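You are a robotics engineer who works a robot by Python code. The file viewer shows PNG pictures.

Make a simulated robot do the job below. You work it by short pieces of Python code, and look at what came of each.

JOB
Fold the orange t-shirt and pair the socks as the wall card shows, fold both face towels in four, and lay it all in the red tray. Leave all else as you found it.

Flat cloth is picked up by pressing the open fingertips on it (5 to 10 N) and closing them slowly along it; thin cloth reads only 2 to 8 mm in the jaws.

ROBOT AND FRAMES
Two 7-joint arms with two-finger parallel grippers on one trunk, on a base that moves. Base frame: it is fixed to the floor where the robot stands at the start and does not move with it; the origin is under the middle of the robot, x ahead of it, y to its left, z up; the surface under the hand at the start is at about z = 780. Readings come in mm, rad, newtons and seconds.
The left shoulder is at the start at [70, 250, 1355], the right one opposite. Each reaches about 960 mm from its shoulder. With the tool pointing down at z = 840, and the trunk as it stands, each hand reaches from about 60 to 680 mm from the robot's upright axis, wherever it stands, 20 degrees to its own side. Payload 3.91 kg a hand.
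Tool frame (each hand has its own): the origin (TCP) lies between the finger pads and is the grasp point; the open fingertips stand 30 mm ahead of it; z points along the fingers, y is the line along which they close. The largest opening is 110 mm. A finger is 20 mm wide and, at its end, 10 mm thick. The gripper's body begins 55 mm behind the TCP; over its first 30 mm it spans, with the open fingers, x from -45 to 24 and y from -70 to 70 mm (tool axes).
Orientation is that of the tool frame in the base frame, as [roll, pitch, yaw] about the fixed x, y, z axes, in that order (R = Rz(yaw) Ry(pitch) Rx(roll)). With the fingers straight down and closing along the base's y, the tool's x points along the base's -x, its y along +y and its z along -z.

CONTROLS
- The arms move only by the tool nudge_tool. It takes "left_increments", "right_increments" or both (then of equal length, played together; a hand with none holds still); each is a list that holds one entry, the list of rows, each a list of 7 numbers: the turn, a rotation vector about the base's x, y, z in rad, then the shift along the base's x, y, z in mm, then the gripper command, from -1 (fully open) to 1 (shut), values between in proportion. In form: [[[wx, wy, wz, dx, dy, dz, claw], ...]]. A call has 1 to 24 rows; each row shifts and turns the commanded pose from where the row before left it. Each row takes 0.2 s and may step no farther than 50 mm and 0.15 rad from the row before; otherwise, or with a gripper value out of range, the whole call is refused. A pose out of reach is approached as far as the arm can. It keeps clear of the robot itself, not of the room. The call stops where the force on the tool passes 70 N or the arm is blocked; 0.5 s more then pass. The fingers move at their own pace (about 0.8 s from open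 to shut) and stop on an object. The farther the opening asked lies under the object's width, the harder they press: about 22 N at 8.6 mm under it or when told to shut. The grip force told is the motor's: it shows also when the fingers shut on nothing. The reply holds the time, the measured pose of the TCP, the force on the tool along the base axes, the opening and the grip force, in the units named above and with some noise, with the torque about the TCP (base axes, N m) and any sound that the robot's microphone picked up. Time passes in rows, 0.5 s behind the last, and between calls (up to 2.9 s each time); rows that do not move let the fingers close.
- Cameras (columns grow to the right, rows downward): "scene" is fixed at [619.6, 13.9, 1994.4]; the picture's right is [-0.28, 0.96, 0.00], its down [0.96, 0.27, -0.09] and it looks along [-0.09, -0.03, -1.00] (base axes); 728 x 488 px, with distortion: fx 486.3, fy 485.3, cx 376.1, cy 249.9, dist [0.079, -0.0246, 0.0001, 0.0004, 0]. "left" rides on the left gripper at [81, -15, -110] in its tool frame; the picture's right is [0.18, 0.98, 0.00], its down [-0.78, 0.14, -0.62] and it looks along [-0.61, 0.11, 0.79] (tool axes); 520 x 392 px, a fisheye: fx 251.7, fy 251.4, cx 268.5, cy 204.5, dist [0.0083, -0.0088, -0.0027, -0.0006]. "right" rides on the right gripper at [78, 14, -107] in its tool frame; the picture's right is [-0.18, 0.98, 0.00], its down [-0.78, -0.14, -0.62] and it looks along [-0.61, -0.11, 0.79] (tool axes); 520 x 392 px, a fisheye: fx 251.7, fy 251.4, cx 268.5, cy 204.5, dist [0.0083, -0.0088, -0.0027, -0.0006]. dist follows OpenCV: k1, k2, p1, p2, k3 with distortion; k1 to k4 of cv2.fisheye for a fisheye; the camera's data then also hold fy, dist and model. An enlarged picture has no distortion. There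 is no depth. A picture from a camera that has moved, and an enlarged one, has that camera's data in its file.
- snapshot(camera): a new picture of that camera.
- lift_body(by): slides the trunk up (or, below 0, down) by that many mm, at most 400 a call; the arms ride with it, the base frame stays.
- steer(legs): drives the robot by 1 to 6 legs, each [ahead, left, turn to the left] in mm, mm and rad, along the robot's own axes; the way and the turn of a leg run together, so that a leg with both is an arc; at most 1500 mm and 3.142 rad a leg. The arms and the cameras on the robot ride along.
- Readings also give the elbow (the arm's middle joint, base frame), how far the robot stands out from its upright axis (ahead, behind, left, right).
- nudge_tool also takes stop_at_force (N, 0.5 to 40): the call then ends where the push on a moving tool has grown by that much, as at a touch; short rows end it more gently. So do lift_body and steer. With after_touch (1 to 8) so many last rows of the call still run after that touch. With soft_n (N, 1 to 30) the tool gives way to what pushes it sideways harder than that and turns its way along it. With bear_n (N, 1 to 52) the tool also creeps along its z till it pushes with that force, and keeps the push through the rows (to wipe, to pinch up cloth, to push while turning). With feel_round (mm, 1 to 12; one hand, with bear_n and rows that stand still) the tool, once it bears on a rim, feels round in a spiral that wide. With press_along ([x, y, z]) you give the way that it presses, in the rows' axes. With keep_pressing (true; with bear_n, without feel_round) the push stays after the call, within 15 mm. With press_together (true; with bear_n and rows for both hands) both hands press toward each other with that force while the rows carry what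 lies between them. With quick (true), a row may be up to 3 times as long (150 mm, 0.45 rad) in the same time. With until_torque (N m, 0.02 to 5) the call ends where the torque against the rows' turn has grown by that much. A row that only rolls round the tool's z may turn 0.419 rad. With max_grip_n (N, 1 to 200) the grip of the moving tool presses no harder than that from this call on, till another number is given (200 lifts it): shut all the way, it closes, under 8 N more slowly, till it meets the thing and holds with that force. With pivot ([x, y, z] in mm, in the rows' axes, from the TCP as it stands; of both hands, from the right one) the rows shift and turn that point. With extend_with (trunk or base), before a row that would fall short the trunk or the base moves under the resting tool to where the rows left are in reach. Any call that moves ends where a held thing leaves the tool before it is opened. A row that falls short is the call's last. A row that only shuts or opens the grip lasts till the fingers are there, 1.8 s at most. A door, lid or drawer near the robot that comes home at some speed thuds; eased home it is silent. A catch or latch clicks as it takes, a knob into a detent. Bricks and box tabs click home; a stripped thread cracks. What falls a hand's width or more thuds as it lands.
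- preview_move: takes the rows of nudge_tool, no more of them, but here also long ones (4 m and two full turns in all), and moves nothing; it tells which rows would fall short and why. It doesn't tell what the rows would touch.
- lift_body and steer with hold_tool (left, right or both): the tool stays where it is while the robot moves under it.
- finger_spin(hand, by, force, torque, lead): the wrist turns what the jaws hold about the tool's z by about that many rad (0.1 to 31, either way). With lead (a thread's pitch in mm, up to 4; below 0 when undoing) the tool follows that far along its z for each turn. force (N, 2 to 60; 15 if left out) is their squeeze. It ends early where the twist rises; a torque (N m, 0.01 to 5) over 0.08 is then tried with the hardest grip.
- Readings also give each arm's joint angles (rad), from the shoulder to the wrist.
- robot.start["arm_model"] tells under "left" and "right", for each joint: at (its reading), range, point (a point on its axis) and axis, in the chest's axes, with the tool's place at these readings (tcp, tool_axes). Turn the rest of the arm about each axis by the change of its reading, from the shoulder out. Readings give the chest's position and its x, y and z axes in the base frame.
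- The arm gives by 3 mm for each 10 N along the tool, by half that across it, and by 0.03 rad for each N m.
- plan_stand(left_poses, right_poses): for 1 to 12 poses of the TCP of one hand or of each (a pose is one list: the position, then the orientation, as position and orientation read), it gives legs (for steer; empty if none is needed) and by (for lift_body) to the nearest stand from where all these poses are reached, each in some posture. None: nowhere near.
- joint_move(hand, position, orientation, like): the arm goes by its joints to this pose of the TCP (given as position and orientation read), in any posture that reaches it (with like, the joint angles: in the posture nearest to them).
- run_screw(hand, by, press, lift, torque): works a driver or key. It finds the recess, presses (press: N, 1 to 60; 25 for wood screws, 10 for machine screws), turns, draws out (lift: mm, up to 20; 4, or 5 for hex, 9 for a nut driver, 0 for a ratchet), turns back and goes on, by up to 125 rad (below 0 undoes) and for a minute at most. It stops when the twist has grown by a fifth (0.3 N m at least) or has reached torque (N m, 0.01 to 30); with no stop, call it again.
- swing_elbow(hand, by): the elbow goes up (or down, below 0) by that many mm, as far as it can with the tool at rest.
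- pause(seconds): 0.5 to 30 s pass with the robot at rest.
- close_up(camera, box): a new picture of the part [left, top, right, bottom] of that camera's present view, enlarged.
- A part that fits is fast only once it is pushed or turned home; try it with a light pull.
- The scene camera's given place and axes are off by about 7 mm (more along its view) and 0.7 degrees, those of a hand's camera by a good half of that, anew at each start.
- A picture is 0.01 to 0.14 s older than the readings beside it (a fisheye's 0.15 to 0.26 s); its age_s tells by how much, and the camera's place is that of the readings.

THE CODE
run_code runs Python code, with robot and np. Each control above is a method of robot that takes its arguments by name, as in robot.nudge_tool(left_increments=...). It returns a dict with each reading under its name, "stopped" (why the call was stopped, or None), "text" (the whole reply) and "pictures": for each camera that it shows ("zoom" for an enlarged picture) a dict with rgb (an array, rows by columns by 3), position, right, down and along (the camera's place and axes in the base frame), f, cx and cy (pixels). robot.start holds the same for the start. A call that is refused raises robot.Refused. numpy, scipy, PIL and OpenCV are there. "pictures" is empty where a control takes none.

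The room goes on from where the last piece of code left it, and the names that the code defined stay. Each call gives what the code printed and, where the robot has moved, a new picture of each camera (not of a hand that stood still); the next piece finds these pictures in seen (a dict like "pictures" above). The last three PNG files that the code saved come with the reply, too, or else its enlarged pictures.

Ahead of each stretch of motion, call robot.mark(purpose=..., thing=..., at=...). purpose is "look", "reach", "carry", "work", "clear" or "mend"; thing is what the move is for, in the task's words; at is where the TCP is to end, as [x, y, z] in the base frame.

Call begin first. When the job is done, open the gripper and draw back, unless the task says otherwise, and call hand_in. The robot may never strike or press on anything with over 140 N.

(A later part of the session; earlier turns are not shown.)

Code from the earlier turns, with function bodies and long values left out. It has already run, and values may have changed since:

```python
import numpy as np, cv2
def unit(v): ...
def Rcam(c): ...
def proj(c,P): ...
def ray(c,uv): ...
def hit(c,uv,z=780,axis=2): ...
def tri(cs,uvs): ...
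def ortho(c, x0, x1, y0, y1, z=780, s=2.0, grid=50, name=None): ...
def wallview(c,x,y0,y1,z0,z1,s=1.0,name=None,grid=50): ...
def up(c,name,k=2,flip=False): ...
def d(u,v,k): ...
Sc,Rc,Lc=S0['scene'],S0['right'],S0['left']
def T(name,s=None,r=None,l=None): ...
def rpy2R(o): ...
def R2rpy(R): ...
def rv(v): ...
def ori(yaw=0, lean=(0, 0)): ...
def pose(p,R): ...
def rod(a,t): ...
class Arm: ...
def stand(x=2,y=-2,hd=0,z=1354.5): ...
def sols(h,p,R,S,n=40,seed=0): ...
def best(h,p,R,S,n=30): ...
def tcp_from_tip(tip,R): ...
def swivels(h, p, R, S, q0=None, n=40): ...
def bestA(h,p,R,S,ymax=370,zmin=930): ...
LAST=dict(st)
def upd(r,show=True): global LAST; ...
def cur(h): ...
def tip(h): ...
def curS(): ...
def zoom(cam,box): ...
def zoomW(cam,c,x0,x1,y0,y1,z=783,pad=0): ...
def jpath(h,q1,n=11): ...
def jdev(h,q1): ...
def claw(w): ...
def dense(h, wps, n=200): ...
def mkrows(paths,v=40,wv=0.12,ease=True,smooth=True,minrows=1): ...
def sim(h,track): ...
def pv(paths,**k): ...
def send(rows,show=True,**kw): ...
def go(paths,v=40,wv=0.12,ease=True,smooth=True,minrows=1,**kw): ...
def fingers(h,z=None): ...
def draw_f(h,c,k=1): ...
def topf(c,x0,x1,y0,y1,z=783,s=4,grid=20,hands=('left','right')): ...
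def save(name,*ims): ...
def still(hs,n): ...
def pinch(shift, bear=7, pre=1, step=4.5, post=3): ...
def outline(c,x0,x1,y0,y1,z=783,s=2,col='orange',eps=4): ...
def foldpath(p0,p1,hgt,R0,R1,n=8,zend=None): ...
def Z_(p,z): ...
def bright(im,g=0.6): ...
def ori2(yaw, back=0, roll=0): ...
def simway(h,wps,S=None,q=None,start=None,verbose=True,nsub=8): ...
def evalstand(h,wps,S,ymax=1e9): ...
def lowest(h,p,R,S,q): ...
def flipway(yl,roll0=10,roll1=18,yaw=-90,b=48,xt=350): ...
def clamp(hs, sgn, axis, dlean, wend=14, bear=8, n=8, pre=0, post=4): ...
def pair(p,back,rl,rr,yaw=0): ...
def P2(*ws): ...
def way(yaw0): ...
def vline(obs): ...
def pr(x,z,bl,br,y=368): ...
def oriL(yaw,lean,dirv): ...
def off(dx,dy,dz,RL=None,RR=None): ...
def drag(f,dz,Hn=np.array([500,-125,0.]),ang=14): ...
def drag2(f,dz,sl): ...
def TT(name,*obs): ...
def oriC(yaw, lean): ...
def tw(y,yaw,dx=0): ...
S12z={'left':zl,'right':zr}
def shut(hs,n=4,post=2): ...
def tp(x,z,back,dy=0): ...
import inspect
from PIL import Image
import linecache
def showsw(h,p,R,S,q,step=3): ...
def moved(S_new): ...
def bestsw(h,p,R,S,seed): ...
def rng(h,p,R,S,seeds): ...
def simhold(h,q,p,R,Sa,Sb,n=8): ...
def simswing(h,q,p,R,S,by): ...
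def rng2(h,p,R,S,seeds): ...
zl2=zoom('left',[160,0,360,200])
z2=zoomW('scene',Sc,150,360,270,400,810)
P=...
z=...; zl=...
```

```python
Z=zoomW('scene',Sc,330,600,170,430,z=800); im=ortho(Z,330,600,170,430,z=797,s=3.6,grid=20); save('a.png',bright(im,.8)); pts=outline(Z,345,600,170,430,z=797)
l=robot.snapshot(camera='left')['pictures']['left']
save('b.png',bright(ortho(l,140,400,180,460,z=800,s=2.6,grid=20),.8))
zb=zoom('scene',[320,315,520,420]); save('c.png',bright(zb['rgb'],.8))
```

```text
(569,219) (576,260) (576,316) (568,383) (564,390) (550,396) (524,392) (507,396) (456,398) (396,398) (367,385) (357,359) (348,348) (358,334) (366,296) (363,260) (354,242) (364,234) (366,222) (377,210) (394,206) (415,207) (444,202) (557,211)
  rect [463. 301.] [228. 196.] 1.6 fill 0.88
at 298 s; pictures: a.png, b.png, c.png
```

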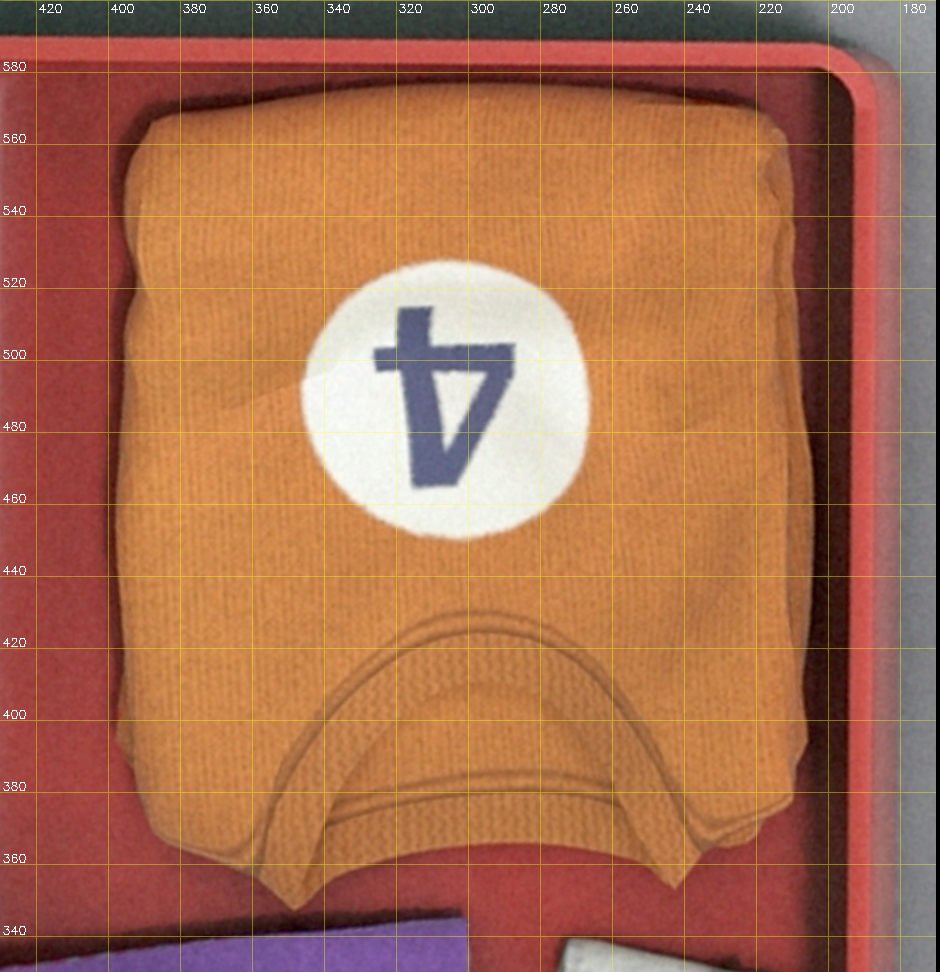

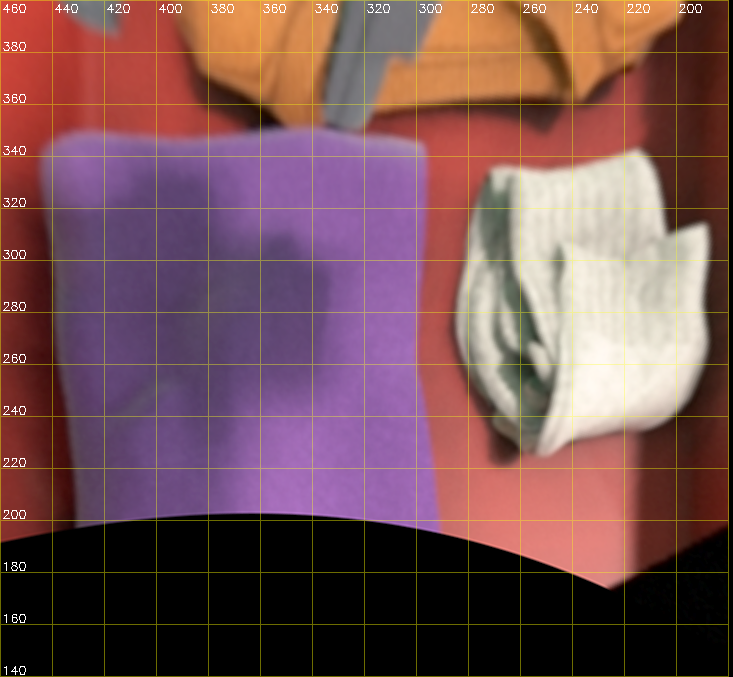

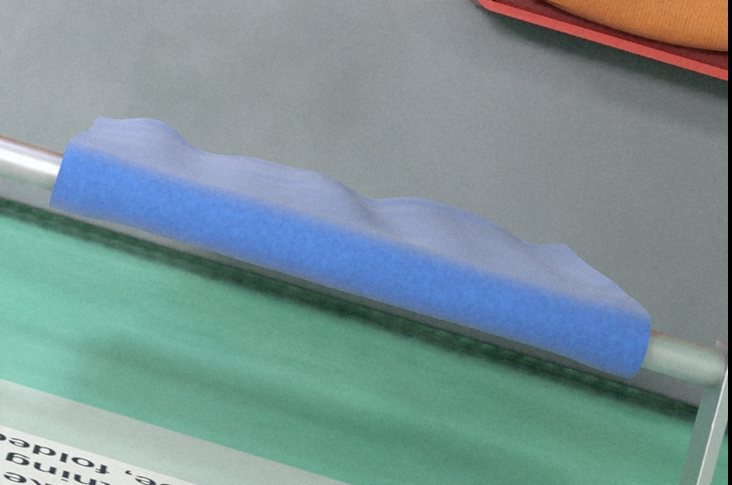

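```python
Lp=[([400,290,915],ori2(-35,30,10)),([500,240,940],ori2(-70,60,6)),([575,220,965],ori2(-90,92,0)),([660,216,1008],ori2(-90,132)),([708,216,1064],ori2(-90,132))]
Rp=[([560,-220,955],ori2(112,45,10)),([560,-120,960],ori2(100,68,6)),([585,-30,970],ori2(90,95,0)),([672,4,1014],ori2(90,132)),([716,4,1070],ori2(90,132))]
for zt in (1449,1370):
    S=stand(-20.7,-74,0.035,zt); print(zt)
    ql,_,_=simhold('left',np.array(LAST['left_joint angles']),tip('left'),cur('left')[1],(-20.7,-74,0.035,1449),(-20.7,-74,0.035,zt))
    qr,_,_=simhold('right',np.array(LAST['right_joint angles']),tip('right'),cur('right')[1],(-20.7,-74,0.035,1449),(-20.7,-74,0.035,zt))
    o=simway('left',Lp,S=S,q=ql); o=simway('right',Rp,S=S,q=qr)
```

```text
1449
  left tip [400. 290. 915.] elb [ -73.  320. 1091.] ymax 320 wr [ 291.  252. 1103.] m 0.44(j4) err 0 q [-0.34  0.37 -0.08  2.05  0.03 -1.19 -0.31]
  left tip [500. 240. 940.] elb [ -40.  332. 1087.] ymax 332 wr [ 311.  217. 1049.] m 0.47(j4) err 0 q [-0.25  0.41 -0.27  1.89 -0.38 -0.64 -0.45]
  left tip [575. 220. 965.] elb [  15.  110. 1056.] ymax 319 wr [355. 220. 957.] m 0.21(j2) err 0 q [-0.12 -0.19  0.3   1.52 -1.08  0.41 -0.67]
  left tip [ 660.  216. 1008.] elb [ 219.  139. 1094.] ymax 139 wr [496. 216. 861.] m 0.13(j2) err 0 q [ 0.42 -0.15  0.63  0.61 -0.68  1.39 -1.33]
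  left tip [ 708.  216. 1064.] elb [ 238.  128. 1106.] ymax 137 wr [544. 216. 917.] m 0.23(j2) err 0 q [ 0.48 -0.17  0.61  0.71 -0.7   1.25 -1.29]
  right tip [ 560. -220.  955.] elb [ 236. -574. 1198.] ymax -574 wr [ 407. -258. 1108.] m 0.65(j4) err 0 q [ 0.57  0.76 -1.28  1.86  0.03 -0.93 -0.58]
  right tip [ 560. -120.  960.] elb [ 203. -473. 1110.] ymax -473 wr [ 357. -143. 1042.] m 0.66(j4) err 0 q [ 0.37  0.45 -1.21  1.71 -0.69 -1.04 -0.2 ]
  right tip [585. -30. 970.] elb [ 214. -341. 1082.] ymax -341 wr [366. -30. 951.] m 0.52(j2) err 0 q [ 0.38  0.11 -1.27  1.22 -1.37 -1.19  0.38]
  right tip [ 672.    4. 1014.] elb [ 282. -138. 1173.] ymax -138 wr [491.   8. 905.] m 0.00(j2) err 60 q [ 0.68 -0.4  -1.25  0.03 -1.91 -1.66  1.21]
  right tip [ 716.    4. 1070.] elb [ 361. -148. 1255.] ymax -140 wr [ 631.    5. 1053.] m 0.00(j4) err 228 q [ 0.95 -0.4  -0.27  0.03 -2.77 -1.74  1.21]
1370
  left tip [400. 290. 915.] elb [ -59.  333. 1013.] ymax 333 wr [ 291.  252. 1103.] m 0.25(j4) err 0 q [-0.31  0.4  -0.04  2.23  0.09 -1.4  -0.33]
  left tip [500. 240. 940.] elb [ -29.  362. 1020.] ymax 362 wr [ 311.  217. 1049.] m 0.29(j4) err 0 q [-0.23  0.49 -0.27  2.09 -0.26 -0.83 -0.51]
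  left tip [575. 220. 965.] elb [-15. 200. 974.] ymax 355 wr [355. 220. 957.] m 0.45(j4) err 0 q [-0.18  0.05  0.03  1.76 -1.05  0.06 -0.47]
  left tip [ 660.  216. 1008.] elb [ 178.   94. 1005.] ymax 136 wr [496. 216. 861.] m 0.11(j2) err 0 q [ 0.31 -0.26  0.57  1.05 -0.72  1.14 -1.17]
  left tip [ 708.  216. 1064.] elb [ 210.   94. 1019.] ymax 94 wr [544. 216. 917.] m 0.14(j2) err 0 q [ 0.4  -0.26  0.54  1.08 -0.75  1.02 -1.14]
  right tip [ 560. -220.  955.] elb [ 260. -594. 1162.] ymax -594 wr [ 407. -258. 1108.] m 0.49(j4) err 0 q [ 0.73  0.83 -1.33  2.03  0.17 -1.06 -0.59]
  right tip [ 560. -120.  960.] elb [ 250. -497. 1068.] ymax -497 wr [ 357. -143. 1042.] m 0.49(j4) err 0 q [ 0.54  0.52 -1.32  1.9  -0.52 -1.21 -0.25]
  right tip [585. -30. 970.] elb [ 253. -375. 1026.] ymax -375 wr [366. -30. 951.] m 0.61(j2) err 0 q [ 0.5   0.2  -1.37  1.48 -1.16 -1.3   0.19]
  right tip [ 672.    4. 1014.] elb [ 312. -231. 1076.] ymax -231 wr [508.   4. 867.] m 0.25(j2) err 0 q [ 0.71 -0.15 -1.48  0.57 -1.64 -1.55  0.83]
  right tip [ 716.    4. 1070.] elb [ 340. -243. 1099.] ymax -233 wr [552.   4. 923.] m 0.26(j2) err 0 q [ 0.8  -0.12 -1.44  0.65 -1.61 -1.46  0.78]
at 298 s; pictures: none, as the robot has not moved
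```

```python
Lp=[([405,265,915],ori2(-35,28,18)),([510,215,950],ori2(-70,58,12)),([585,212,990],ori2(-90,90,4)),([658,216,1036],ori2(-90,122)),([706,216,1063],ori2(-90,130))]
Rp=[([560,-220,955],ori2(112,45,10)),([560,-120,965],ori2(100,68,6)),([595,-30,992],ori2(90,92,2)),([670,4,1042],ori2(90,122)),([716,4,1070],ori2(90,130))]
pull=[(660,1068,126,-10),(560,1095,112,-80),(475,1125,98,-170),(440,1138,92,-220),(490,1045,85,-220),(570,980,70,-220),(640,925,55,-220),(585,900,50,-220),(525,845,48,-220),(459,801,48,-220)]
Lq=[([x,216+dy,z],ori2(-90,b)) for x,z,b,dy in pull]; Rq=[([x+4,2+dy,z+2],ori2(90,b)) for x,z,b,dy in pull]
for zt in (1360,):
    S=stand(-20.7,-74,0.035,zt); print(zt)
    ql,_,_=simhold('left',np.array(LAST['left_joint angles']),tip('left'),cur('left')[1],(-20.7,-74,0.035,1449),(-20.7,-74,0.035,zt))
    qr,_,_=simhold('right',np.array(LAST['right_joint angles']),tip('right'),cur('right')[1],(-20.7,-74,0.035,1449),(-20.7,-74,0.035,zt))
    o=simway('left',Lp+Lq,S=S,q=ql); o=simway('right',Rp+Rq,S=S,q=qr)
```

```text
1360
  left tip [405. 265. 915.] elb [-27. 313. 989.] ymax 313 wr [ 307.  197. 1100.] m 0.23(j4) err 0 q [-0.22  0.36 -0.19  2.23 -0.14 -1.57 -0.26]
  left tip [510. 215. 950.] elb [  17.  362. 1004.] ymax 362 wr [ 328.  169. 1064.] m 0.29(j4) err 0 q [-0.1   0.5  -0.43  2.11 -0.37 -1.09 -0.41]
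  left tip [585. 212. 990.] elb [ 23. 339. 993.] ymax 364 wr [366. 197. 990.] m 0.42(j4) err 0 q [-0.08  0.43 -0.37  1.85 -1.12 -0.48 -0.09]
  left tip [ 658.  216. 1036.] elb [ 138.  348. 1011.] ymax 350 wr [471. 216. 919.] m 0.70(j5) err 0 q [ 0.24  0.45 -0.6   1.38 -2.16 -0.85  1.03]
  left tip [ 706.  216. 1063.] elb [ 199.  328. 1025.] ymax 346 wr [537. 216. 922.] m 0.61(j5) err 0 q [ 0.41  0.39 -0.65  1.16 -2.25 -0.99  1.16]
  left tip [ 660.  206. 1068.] elb [ 146.  345. 1012.] ymax 345 wr [482. 206. 939.] m 0.62(j5) err 0 q [ 0.27  0.44 -0.6   1.41 -2.18 -0.87  1.02]
  left tip [ 560.  136. 1095.] elb [ 21. 291. 976.] ymax 345 wr [ 356.  136. 1013.] m 0.59(j4) err 0 q [-0.09  0.3  -0.41  1.93 -1.87 -0.49  0.43]
  left tip [ 475.   46. 1125.] elb [-65. 183. 974.] ymax 271 wr [ 257.   46. 1094.] m 0.26(j4) err 0 q [-0.31  0.04 -0.48  2.25 -1.17 -0.45 -0.62]
  left tip [ 440.   -4. 1138.] elb [-79. 153. 978.] ymax 181 wr [ 220.   -4. 1130.] m 0.20(j4) err 0 q [-0.34 -0.03 -0.66  2.32 -1.13 -0.63 -0.82]
  left tip [ 490.   -4. 1045.] elb [-51. 155. 971.] ymax 155 wr [ 271.   -4. 1064.] m 0.22(j4) err 0 q [-0.27 -0.03 -0.56  2.1  -1.06 -0.59 -0.74]
  left tip [570.  -4. 980.] elb [ 45. 161. 960.] ymax 161 wr [ 363.   -4. 1055.] m 0.38(j2) err 0 q [-0.03 -0.02 -0.52  1.9  -0.67 -0.81 -0.93]
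  left tip [640.  -4. 925.] elb [133. 152. 972.] ymax 161 wr [ 460.   -4. 1051.] m 0.35(j2) err 0 q [ 0.19 -0.05 -0.47  1.64 -0.4  -0.98 -1.04]
  left tip [585.  -4. 900.] elb [ 92. 157. 964.] ymax 157 wr [ 416.   -4. 1041.] m 0.35(j2) err 0 q [ 0.08 -0.04 -0.49  1.74 -0.39 -1.05 -1.06]
  left tip [525.  -4. 845.] elb [ 33. 165. 960.] ymax 165 wr [361.  -4. 992.] m 0.37(j2) err 0 q [-0.06 -0.01 -0.52  1.76 -0.46 -0.98 -0.99]
  left tip [459.  -4. 801.] elb [-30. 173. 966.] ymax 173 wr [295.  -4. 948.] m 0.39(j2) err 0 q [-0.22  0.01 -0.54  1.77 -0.58 -0.86 -0.9 ]
  right tip [ 560. -220.  955.] elb [ 262. -596. 1157.] ymax -596 wr [ 407. -258. 1108.] m 0.47(j4) err 0 q [ 0.75  0.83 -1.33  2.04  0.19 -1.08 -0.59]
  right tip [ 560. -120.  965.] elb [ 258. -500. 1065.] ymax -500 wr [ 357. -143. 1047.] m 0.47(j4) err 0 q [ 0.57  0.53 -1.33  1.94 -0.49 -1.24 -0.26]
  right tip [595. -30. 992.] elb [ 269. -390. 1029.] ymax -390 wr [375. -38. 984.] m 0.61(j4) err 0 q [ 0.55  0.24 -1.36  1.59 -1.04 -1.28  0.09]
  right tip [ 670.    4. 1042.] elb [ 321. -300. 1061.] ymax -300 wr [483.   4. 925.] m 0.43(j2) err 0 q [ 0.72  0.02 -1.44  1.03 -1.49 -1.4   0.53]
  right tip [ 716.    4. 1070.] elb [ 344. -261. 1089.] ymax -261 wr [547.   4. 929.] m 0.33(j2) err 0 q [ 0.81 -0.07 -1.45  0.76 -1.56 -1.43  0.71]
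  right tip [ 664.   -8. 1070.] elb [ 327. -319. 1066.] ymax -270 wr [486.  -8. 941.] m 0.35(j2) err 0 q [ 0.73  0.07 -1.44  1.1  -1.52 -1.43  0.51]
  right tip [ 564.  -78. 1097.] elb [ 276. -437. 1048.] ymax -338 wr [ 360.  -78. 1015.] m 0.52(j2) err 0 q [ 0.59  0.37 -1.4   1.77 -1.32 -1.41  0.12]
  right tip [ 479. -168. 1127.] elb [ 223. -535. 1067.] ymax -451 wr [ 261. -168. 1096.] m 0.26(j4) err 0 q [ 0.48  0.63 -1.37  2.25 -1.1  -1.48 -0.11]
  right tip [ 444. -218. 1140.] elb [ 195. -585. 1095.] ymax -542 wr [ 224. -218. 1132.] m 0.07(j4) err 0 q [ 0.44  0.79 -1.36  2.45 -1.01 -1.52 -0.14]
  right tip [ 494. -218. 1047.] elb [ 198. -580. 1091.] ymax -580 wr [ 275. -218. 1066.] m 0.09(j4) err 0 q [ 0.44  0.77 -1.34  2.22 -0.89 -1.39  0.01]
  right tip [ 574. -218.  982.] elb [ 236. -562. 1098.] ymax -562 wr [ 367. -218. 1057.] m 0.32(j4) err 0 q [ 0.56  0.72 -1.28  2.01 -0.49 -1.24 -0.05]
  right tip [ 644. -218.  927.] elb [ 280. -535. 1108.] ymax -535 wr [ 464. -218. 1053.] m 0.53(j4) err 0 q [ 0.69  0.64 -1.25  1.76 -0.09 -1.11 -0.19]
  right tip [ 589. -218.  902.] elb [ 260. -547. 1101.] ymax -537 wr [ 420. -218. 1043.] m 0.66(j4) err 0 q [ 0.63  0.67 -1.27  1.86 -0.07 -1.18 -0.18]
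  right tip [ 529. -218.  847.] elb [ 227. -550. 1081.] ymax -548 wr [ 365. -218.  994.] m 0.64(j4) err 0 q [ 0.51  0.68 -1.32  1.87 -0.18 -1.17 -0.1 ]
  right tip [ 463. -218.  803.] elb [ 189. -553. 1064.] ymax -551 wr [ 299. -218.  950.] m 0.63(j4) err 0 q [ 0.38  0.68 -1.37  1.88 -0.35 -1.18  0.01]
at 298 s; pictures: none, as the robot has not moved
```

```python
robot.mark(purpose='reach',thing='blue face towel (lower corners)',at=[633,216,1020])
r=upd(robot.lift_body(by=-85,hold_tool='both'),False)
P={'left':[([405,255,915],ori2(-35,28,18),42),([510,195,952],ori2(-70,58,12),42),([585,198,992],ori2(-90,90,4),42),([658,216,1036],ori2(-90,122),42)],
   'right':[([565,-235,955],ori2(112,45,10),42),([565,-135,968],ori2(100,68,6),42),([600,-40,995],ori2(90,92,2),42),([670,4,1042],ori2(90,122),42)]}
if pv(P,v=34,wv=0.11):
    r=go(P,v=34,wv=0.11)
    zl=zoom('left',[150,20,390,260]); zr=zoom('right',[150,20,390,260]); save('c.png',bright(zl['rgb'],.8),bright(zr['rgb'],.8))
```

```text
rows 23
  sim left elb end [ 141.  351. 1018.] ymax 357.0 zmin 991.0 margin 0.23 err 0.2 q [ 0.25  0.46 -0.62  1.37 -2.15 -0.88  1.03]
  sim right elb end [ 317. -298. 1062.] ymax -298.0 zmin 1032.0 margin 0.42 err 0.0 q [ 0.7   0.01 -1.42  1.01 -1.51 -1.39  0.54]
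  preview: every row is in reach
t 305.5 stopped None
  left p [ 632.9  215.4 1019.3] tip [ 658.4  215.4 1035.1] o [1.02 0.   1.57] F [0.2, -0.7, -0.5] w 41.1 g 0.1 
     elb [140.9, 358.1, 1020.9] q [ 0.25  0.48 -0.65  1.4  -2.11 -0.89  1.01]
  right p [ 645.6    4.2 1024.9] tip [ 671.1    4.2 1040.8] o [-1.01  0.   -1.57] F [-2.0, 1.5, -2.1] w 41.7 g 0.1 
     elb [318.9, -301.9, 1061.1] q [ 0.7   0.02 -1.42  1.03 -1.51 -1.39  0.53]
  base [-20.7, -71.8, 0.035] chest [-15.0, -71.6, 1364.5]
   ["left joints allow a turn about the tool's z of: [4.363, -2.094]", "right joints allow a turn about the tool's z of: [2.443, -3.491]", 'stops so far: 1']
at 306 s; pictures: scene, right, left, c.png
```

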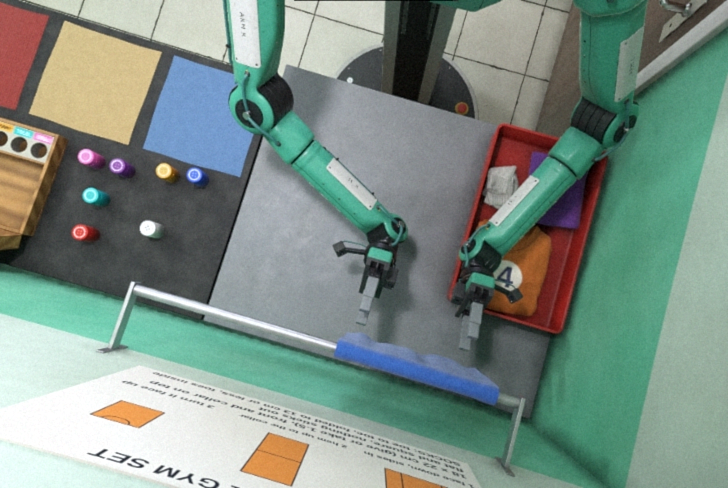

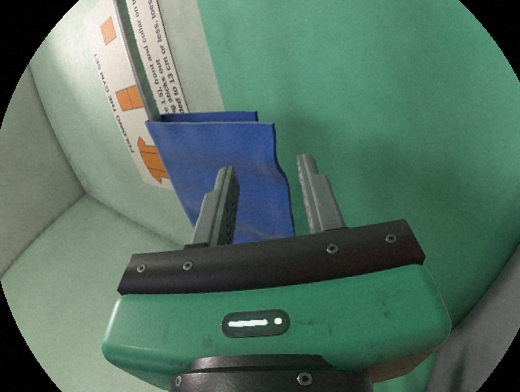

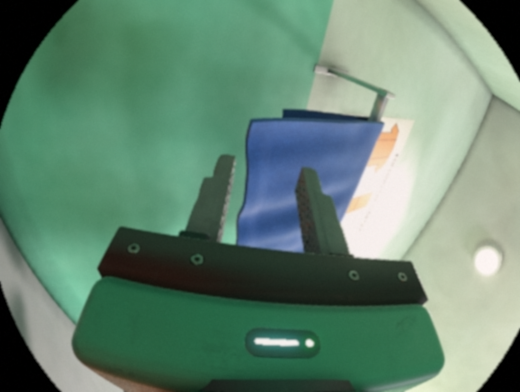

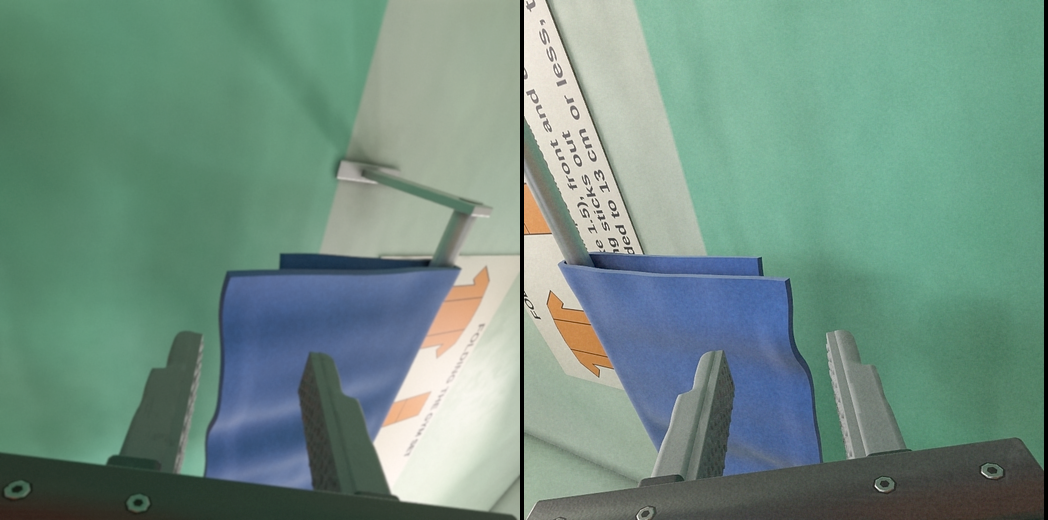

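```python
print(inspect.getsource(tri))
zb2=dict(zb); zb2['position']=np.array(zb['position'],float)+[2,7,0]
zb3=dict(zb); zb3['position']=np.array(zb['position'],float)+[7,5,2]
try:
    print('L',tri([(zl,(228,274)),(zb2,(565,244))])); print('R',tri([(zr,(266,280)),(zb3,(98,118))]))
except Exception as e: print(e)
for y in (230,236,242): print('L',y,hit(zl,[(228,274),(281,256)],y,1).round())
for y in (-8,-14,-20): print('R',y,hit(zr,[(266,280),(237,259)],y,1).round())
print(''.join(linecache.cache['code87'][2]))
```

```text
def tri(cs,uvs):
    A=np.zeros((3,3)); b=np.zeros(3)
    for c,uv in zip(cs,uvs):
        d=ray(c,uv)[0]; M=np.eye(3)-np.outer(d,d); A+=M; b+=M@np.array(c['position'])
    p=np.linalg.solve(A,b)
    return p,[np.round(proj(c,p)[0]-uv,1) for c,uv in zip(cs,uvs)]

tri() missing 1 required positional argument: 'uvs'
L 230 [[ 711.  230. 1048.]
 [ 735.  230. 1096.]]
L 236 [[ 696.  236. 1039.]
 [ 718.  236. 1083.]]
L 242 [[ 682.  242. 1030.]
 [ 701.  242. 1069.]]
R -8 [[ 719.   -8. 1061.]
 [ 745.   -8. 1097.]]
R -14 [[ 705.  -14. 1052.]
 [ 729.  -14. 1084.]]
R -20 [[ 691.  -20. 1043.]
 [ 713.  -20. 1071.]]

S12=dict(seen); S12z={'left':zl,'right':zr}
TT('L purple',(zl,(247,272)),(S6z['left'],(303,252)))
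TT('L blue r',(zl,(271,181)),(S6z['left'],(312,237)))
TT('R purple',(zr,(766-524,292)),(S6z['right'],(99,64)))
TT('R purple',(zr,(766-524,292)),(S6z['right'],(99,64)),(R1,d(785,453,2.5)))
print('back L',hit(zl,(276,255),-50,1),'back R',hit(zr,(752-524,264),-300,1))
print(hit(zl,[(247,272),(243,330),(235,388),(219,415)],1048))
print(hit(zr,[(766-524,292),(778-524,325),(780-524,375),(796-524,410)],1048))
at 306 s; pictures: none, as the robot has not moved
```

```python
print('L',tri([zl,zb2],[(228,274),(565,244)])); print('R',tri([zr,zb3],[(266,280),(98,118)]))
print(hit(zl,[(228,274),(224,320),(220,380),(207,440)],1042).round())
print(hit(zr,[(266,280),(270,335),(288,385),(296,450)],1050).round())
# same corners seen earlier for the purple towel, as a check of the method
print(hit(S12z['left'],[(247,272),(243,330)],1048).round(),hit(S12z['right'],[(242,292),(254,325)],1048).round())
```

```text
L (array([ 702.63416414,  237.20785998, 1043.1571808 ]), [array([ 1.8, -8.2]), array([-6.2, -3.7])])
R (array([ 711.68275475,  -12.93946891, 1056.33475035]), [array([-0.1, -4.2]), array([ 3.4, -0.4])])
[[ 701.  234. 1042.]
 [ 699.  212. 1042.]
 [ 694.  181. 1042.]
 [ 698.  134. 1042.]]
[[ 702.  -15. 1050.]
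 [ 698.    9. 1050.]
 [ 706.   42. 1050.]
 [ 703.   87. 1050.]]
[[ 707.  -53. 1048.]
 [ 703.  -81. 1048.]] [[ 697. -307. 1048.]
 [ 700. -289. 1048.]]
at 306 s; pictures: none, as the robot has not moved
```

```python
robot.mark(purpose='reach',thing='blue face towel (lower corners)',at=[683,217,1044])
P={'left':[([691,217,1043],ori2(-90,127),42),([706,217,1063],ori2(-90,131),34)],'right':[([698,5,1053],ori2(90,127),42),([713,5,1074],ori2(90,131),34)]}
if pv(P,v=15):
    r=go(P,v=15,show=False)
    A=np.hstack([zoom('left',[180,80,360,260])['rgb'],zoom('right',[180,80,360,260])['rgb']]); save('a.png',bright(A,.8))
    r=shut(['left','right'])
    save('c.png',bright(zoom('left',[180,80,360,260])['rgb'],.8),bright(zoom('right',[180,80,360,260])['rgb'],.8))
```

```text
rows 5
  sim left elb end [ 207.  333. 1033.] ymax 358.0 zmin 1020.0 margin 0.64 err 0.1 q [ 0.43  0.41 -0.71  1.14 -2.22 -1.04  1.16]
  sim right elb end [ 344. -260. 1090.] ymax -260.0 zmin 1062.0 margin 0.33 err 0.1 q [ 0.8  -0.07 -1.43  0.76 -1.59 -1.44  0.71]
  preview: every row is in reach
t 314.7 stopped None
  left p [ 683.7  217.4 1043. ] tip [ 706.3  217.4 1062.8] o [ 0.85 -0.    1.57] F [0.3, 0.0, -0.4] w 3.2 g 13.7 
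     elb [205.0, 334.9, 1033.9] q [ 0.43  0.42 -0.71  1.16 -2.21 -1.05  1.14]
  right p [ 689.2    5.7 1055.5] tip [ 711.9    5.6 1075.1] o [-0.86  0.   -1.58] F [-1.8, 1.9, -2.2] w 3.1 g 21.8 
     elb [343.0, -266.0, 1088.1] q [ 0.79 -0.06 -1.43  0.8  -1.59 -1.44  0.68]
  base [-20.7, -71.8, 0.035] chest [-14.2, -71.6, 1364.6]
   ['left_mean force: [0.66, -0.23, -0.43]', 'right_mean force: [-1.94, 1.88, -2.17]', "left joints allow a turn about the tool's z of: [4.363, -1.92]", "right joints allow a turn about the tool's z of: [2.269, -3.665]", 'stops so far: 1']
at 315 s; pictures: scene, right, left, a.png, c.png
```

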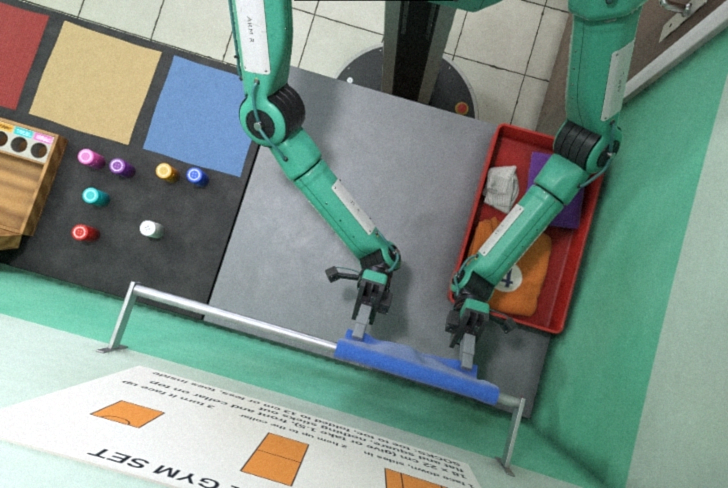

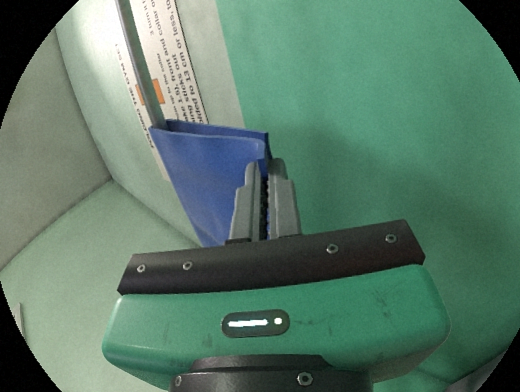

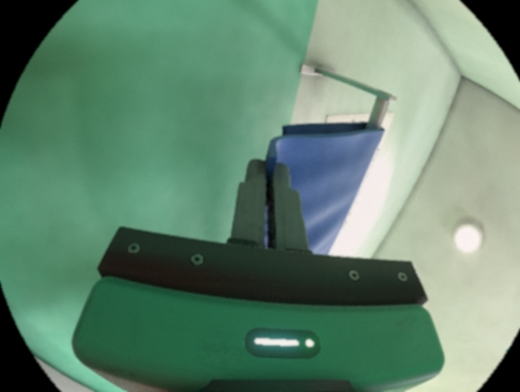

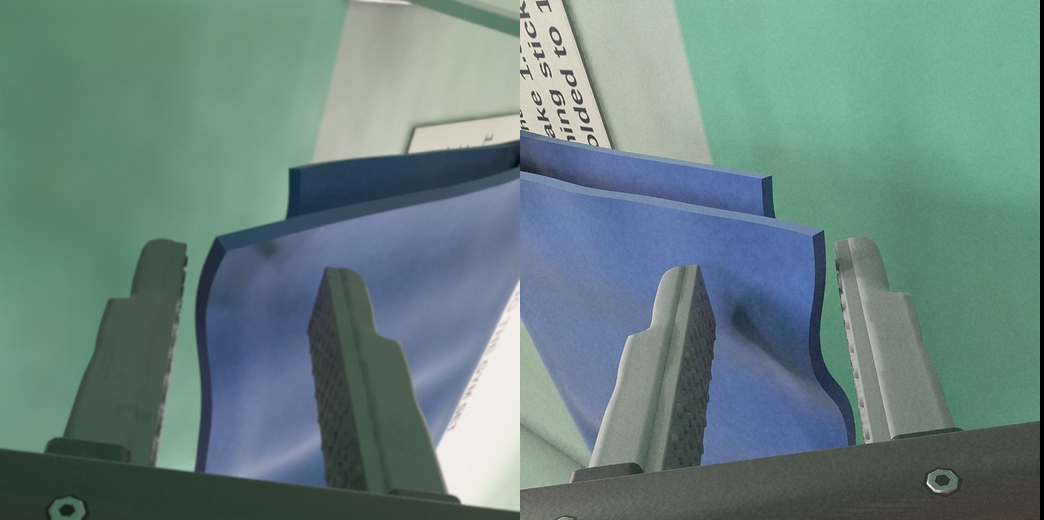

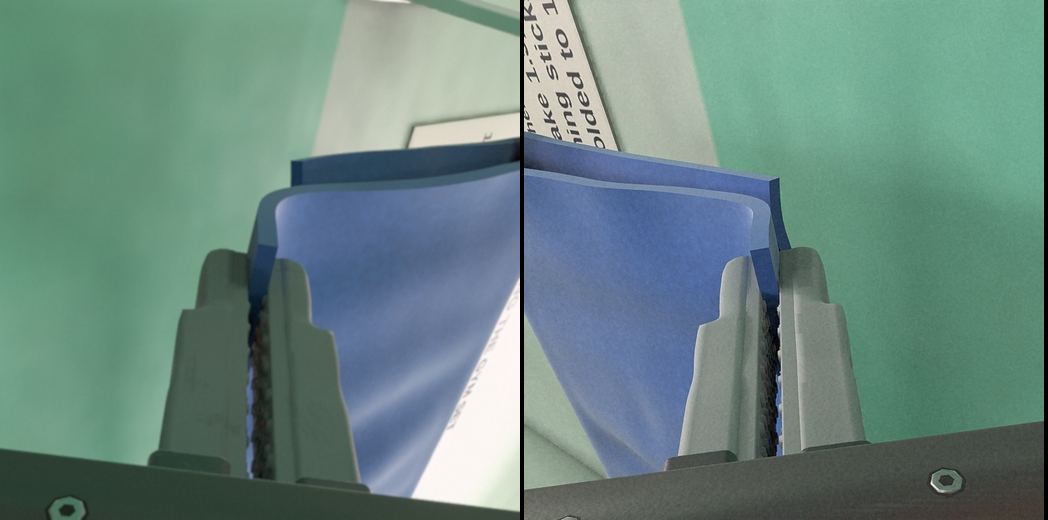

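```python
def injaw(h,c,uv):
    p,R=cur(h); d=ray(c,uv)[0]; o=np.array(c['position'],float); n=R[:,1]; t=((p-o)@n)/(d@n); return (R.T@(o+t*d-tip(h))).round(1)
zl=zoom('left',[180,80,360,260]); zr=zoom('right',[180,80,360,260])
print(injaw('left',zl,(268,247)),injaw('right',zr,(236,250)))
def fold2(xc,yc,le=22):
    L=[([xc-70,yc-110,783],ori(0,(-2,-7))),([xc-70,yc-96,783],ori(0,(-2,-16))),([xc-70,yc,875],ori(0,(-2,3))),([xc-70,yc+100,805],ori(0,(-2,le))),([xc-70,yc+150,808],ori(0,(-2,4)))]
    R=[([xc+65,yc-110,783],ori(180,(3,-7))),([xc+65,yc-96,783],ori(180,(3,-16))),([xc+65,yc,875],ori(180,(3,3))),([xc+65,yc+100,805],ori(180,(3,le))),([xc+65,yc+150,808],ori(180,(3,0)))]
    return L,R
for xc,yc,zt in [(520,-100,1270),(520,-125,1270),(520,-100,1310),(520,-125,1310),(520,-100,1364),(490,-100,1310),(490,-120,1310)]:
    S=stand(-20.7,-74,0.035,zt); L,R=fold2(xc,yc); print(xc,yc,zt)
    s=[t for t in swivels('left',tcp_from_tip(np.array(L[1][0],float),L[1][1]),L[1][1],S,q0=np.array([0.8,-0.25,-1.29,1.09,0.59,-1.83,1.28]))]
    for t in [max(s,key=lambda t:t[2])]+([min([u for u in s if u[2]>0.11],key=lambda t:t[1][3,2])] if any(u[2]>0.11 for u in s) else []):
        o=simway('left',L[2:],S=S,q=t[0],start=(np.array(L[1][0],float),L[1][1]),verbose=False)
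        print('   L clamp',t[1][3].round(),round(t[2],2),'ymax',round(max(x[2] for x in o)),'m',[round(float(x[3]),2) for x in o],o[1][1][3].round())
    o=simway('right',R[1:],S=S,q=[1.13,0.52,-1.56,1.33,1.37,-1.24,-2.4],start=(np.array(R[0][0],float),R[0][1]),verbose=False)
    print('   R m',[f'{x[3]:.2f}/{x[4]:.0f}' for x in o])
```

```text
[13.4 -0.  -6. ] [ 18.8  -0.  -18.4]
520 -100 1270
   L clamp [ 359.  101. 1044.] 0.23 ymax 407 m [0.27, 0.4, 0.54] [ 264.  407. 1029.]
   L clamp [302.  86. 984.] 0.12 ymax 354 m [0.09, 0.14, 0.29] [193. 348. 941.]
   R m ['0.67/0', '0.52/0', '0.23/0', '0.24/0']
520 -125 1270
   L clamp [ 355.   74. 1049.] 0.16 ymax 388 m [0.22, 0.4, 0.53] [ 275.  388. 1023.]
   L clamp [301.  61. 992.] 0.12 ymax 334 m [0.09, 0.14, 0.27] [201. 329. 936.]
   R m ['0.63/0', '0.53/0', '0.30/0', '0.32/0']
520 -100 1310
   L clamp [ 349.   93. 1073.] 0.21 ymax 402 m [0.27, 0.48, 0.63] [ 264.  402. 1066.]
   L clamp [247.  58. 991.] 0.12 ymax 294 m [0.06, 0.11, 0.24] [137. 279. 935.]
   R m ['0.62/0', '0.58/0', '0.18/0', '0.20/0']
520 -125 1310
   L clamp [ 332.   65. 1063.] 0.13 ymax 376 m [0.2, 0.41, 0.55] [ 255.  376. 1037.]
   L clamp [ 292.   55. 1026.] 0.11 ymax 337 m [0.17, 0.23, 0.37] [197. 333. 976.]
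   R m ['0.58/0', '0.58/0', '0.26/0', '0.28/0']
520 -100 1364
   L clamp [ 321.   77. 1100.] 0.17 ymax 386 m [0.24, 0.54, 0.69] [ 247.  386. 1091.]
   L clamp [ 253.   57. 1049.] 0.12 ymax 318 m [0.18, 0.28, 0.42] [ 150.  309. 1002.]
   R m ['0.54/0', '0.61/0', '0.07/0', '0.10/0']
490 -100 1310
   L clamp [ 329.  101. 1046.] 0.23 ymax 405 m [0.27, 0.39, 0.56] [ 234.  405. 1043.]
   L clamp [232.  66. 978.] 0.12 ymax 306 m [0.04, 0.09, 0.24] [117. 292. 934.]
   R m ['0.70/0', '0.57/0', '0.24/0', '0.26/0']
490 -120 1310
   L clamp [ 326.   79. 1051.] 0.17 ymax 390 m [0.23, 0.39, 0.55] [ 242.  390. 1037.]
   L clamp [249.  56. 993.] 0.11 ymax 313 m [0.07, 0.12, 0.27] [139. 304. 943.]
   R m ['0.66/0', '0.57/0', '0.30/0', '0.31/0']
at 315 s; pictures: 463_zoom.png, 464_zoom.png
```

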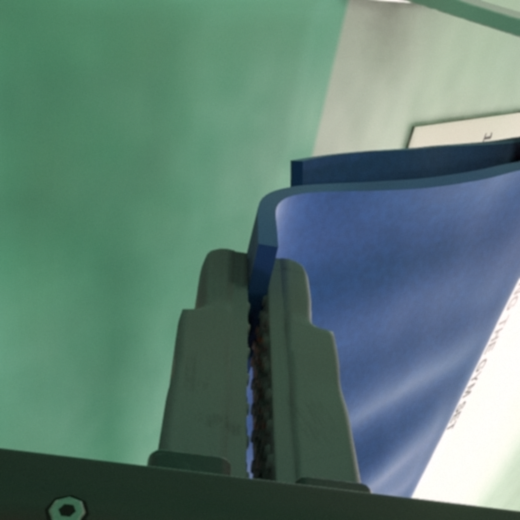

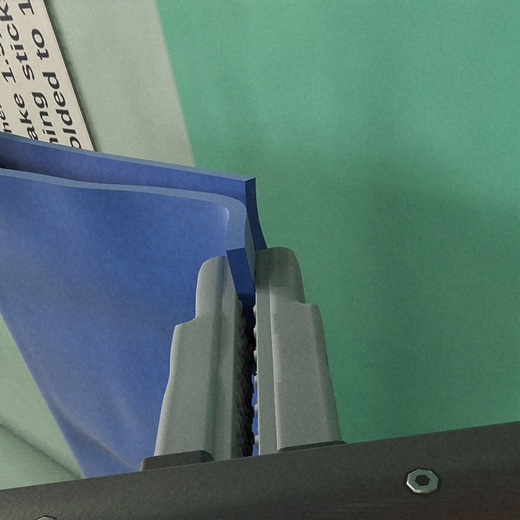

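```python
def tb(x,z,back,yl,sep=220,dxr=4,dzr=2): return (([x,yl,z],ori2(-90,back),0),([x+dxr,yl-sep,z+dzr],ori2(90,back),0))
paths=P2(tb(660,1072,126,207,215,5,8),tb(565,1098,114,140,219,4,4),tb(480,1124,103,50),tb(432,1134,98,0))
robot.mark(purpose='carry',thing='blue face towel (off the rail)',at=[402,0,1130])
if pv(paths,v=23):
    r=go(paths,v=23)
    zl=zoom('left',[0,0,400,300]); zr=zoom('right',[120,0,520,300]); save('c.png',bright(zl['rgb'],.8),bright(zr['rgb'],.8))
```

```text
rows 18
  sim left elb end [-81. 189. 984.] ymax 361.0 zmin 976.0 margin 0.24 err 0.2 q [-0.35  0.06 -0.68  2.27 -1.42 -0.59 -0.49]
  sim right elb end [ 181. -588. 1095.] ymax -262.0 zmin 1049.0 margin 0.12 err 0.1 q [ 0.38  0.8  -1.38  2.39 -1.19 -1.49 -0.06]
  preview: every row is in reach
t 318.7 stopped None
  left p [ 402.3   -2.1 1131.7] tip [ 432.    -2.1 1135.9] o [1.43 0.   1.57] F [0.1, -2.9, -0.8] w 3.1 g 13.9 
     elb [-86.1, 181.9, 984.9] q [-0.36  0.05 -0.67  2.28 -1.42 -0.57 -0.5 ]
  right p [ 406.2 -222.1 1132.1] tip [ 435.9 -222.1 1136.4] o [-1.43 -0.   -1.57] F [-1.8, 3.5, -2.0] w 3.1 g 21.6 
     elb [182.0, -590.1, 1094.9] q [ 0.39  0.8  -1.39  2.4  -1.19 -1.5  -0.07]
  base [-20.7, -71.8, 0.035] chest [-17.8, -74.8, 1364.3]
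   ["left joints allow a turn about the tool's z of: [2.618, -1.745]", "right joints allow a turn about the tool's z of: [3.142, -3.142]", 'stops so far: 1']
at 319 s; pictures: scene, right, left, c.png
```

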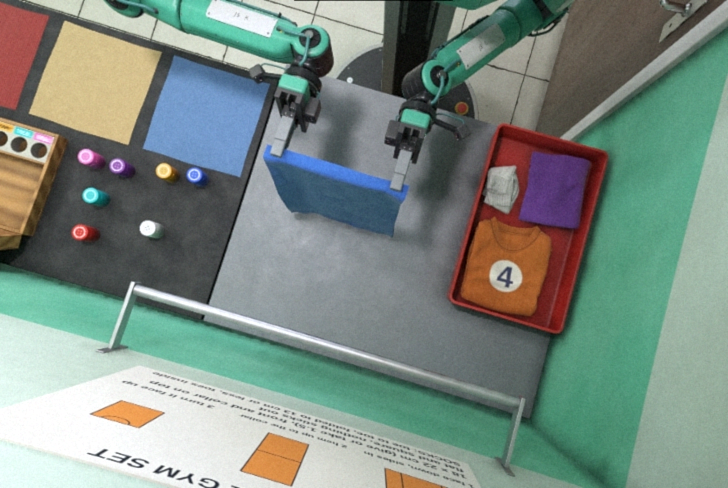

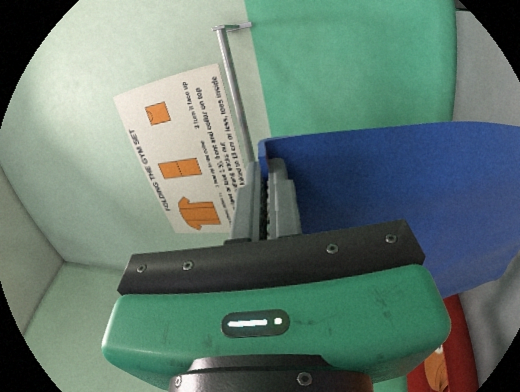

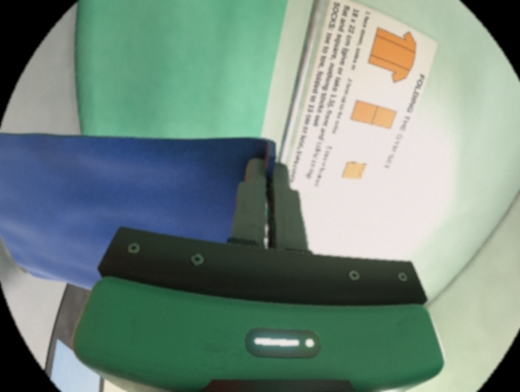

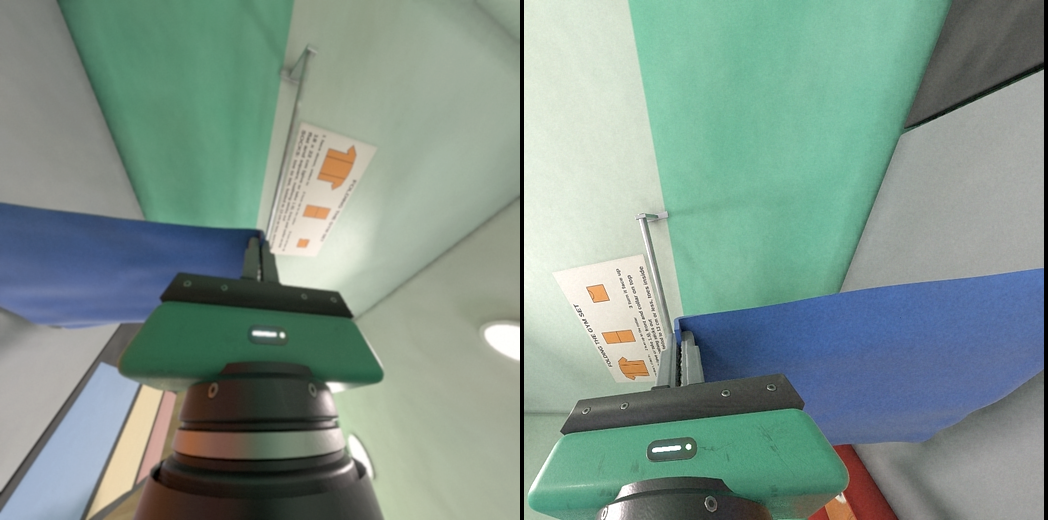

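```python
z=zoom('scene',[250,130,430,250]); save('a.png',bright(z['rgb'],.8))
print(hit(Sc,[(290,210),(393,235)],795))
Z=zoomW('scene',Sc,140,360,270,460,z=800); save('b.png',bright(ortho(Z,140,360,270,460,z=802,s=3,grid=20),.8)); _=outline(Z,140,360,270,460,z=802,col='purple')
```

```text
[[ 477.57806557 -249.69487155  795.        ]
 [ 467.23670968   13.87201209  795.        ]]
(346,300) (340,374) (332,430) (328,441) (318,442) (216,429) (160,428) (157,417) (160,371) (166,342) (173,290) (262,300)
  rect [251. 364.] [180. 145.] 5.0 fill 0.93
at 322 s; pictures: a.png, b.png
```

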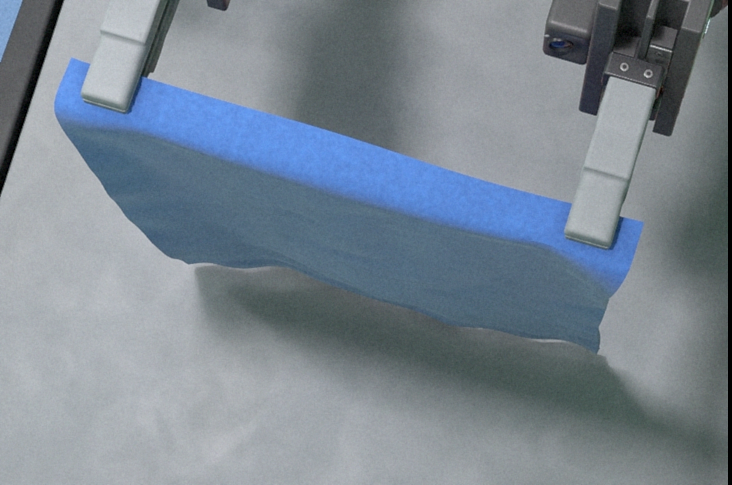

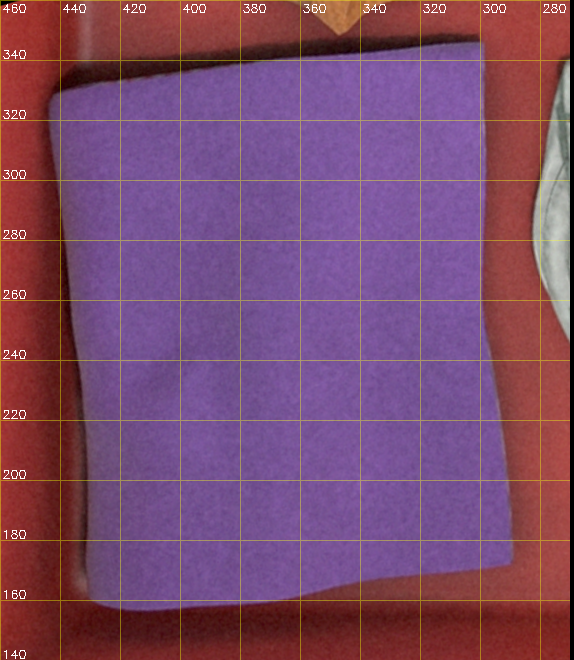

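```python
zr=zoom('right',[400,200,520,320]); zl=zoom('left',[0,200,120,320]); z=zoom('scene',[250,130,430,250])
save('a.png',bright(zl['rgb'],.7),bright(zr['rgb'],.7)); save('b.png',bright(z['rgb'],.8))
```

```text
at 325 s; pictures: a.png, b.png
```

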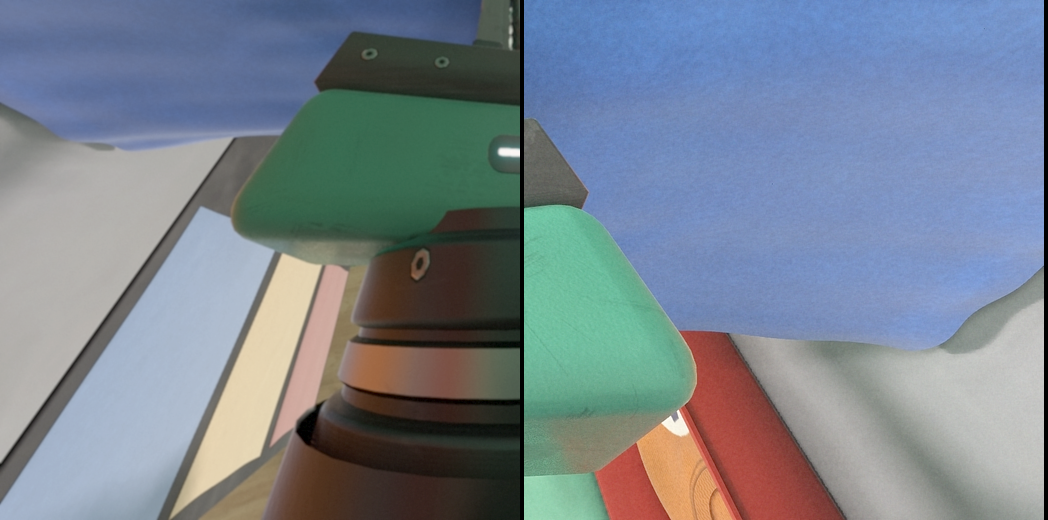

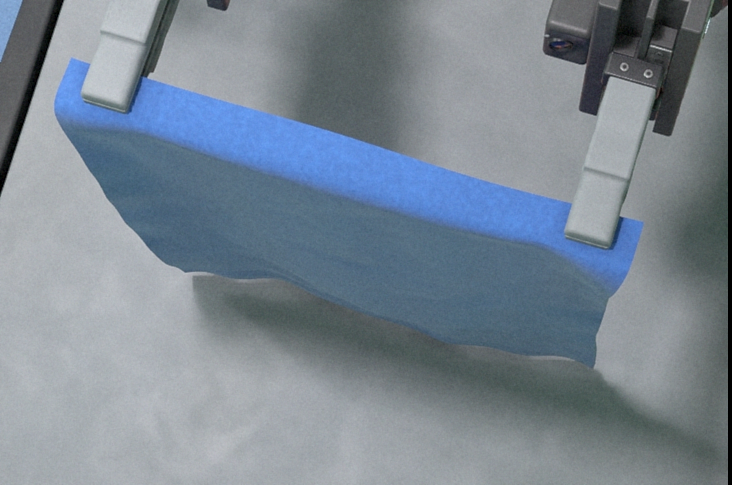

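```python
z3=dict(z); z3['position']=np.array(z['position'],float)+[7,5,2]
print(tri([zr,z3],[(412,347),(593,367)]))
print(hit(z,[(186,271),(593,367)],790))
ims=[]
for i in range(4):
    zz=robot.close_up(camera='scene',box=[270,180,420,260]); ims.append(cv2.resize(zz['pictures']['zoom']['rgb'],None,fx=0.6,fy=0.6)); print(zz.get('clock'),zz['pictures']['zoom'].get('age_s'))
Image.fromarray(np.vstack([np.hstack(ims[:2]),np.hstack(ims[2:])])).save('a.png')
```

```text
(array([440.35004291,  17.18187339, 803.72476601]), [array([1.2, 3.8]), array([-2.3,  2.2])])
[[ 441.47916375 -245.33448457  790.        ]
 [ 429.80808567   13.14609304  790.        ]]
None 0.04
None 0.04
None 0.04
None 0.04
at 326 s; pictures: a.png
```

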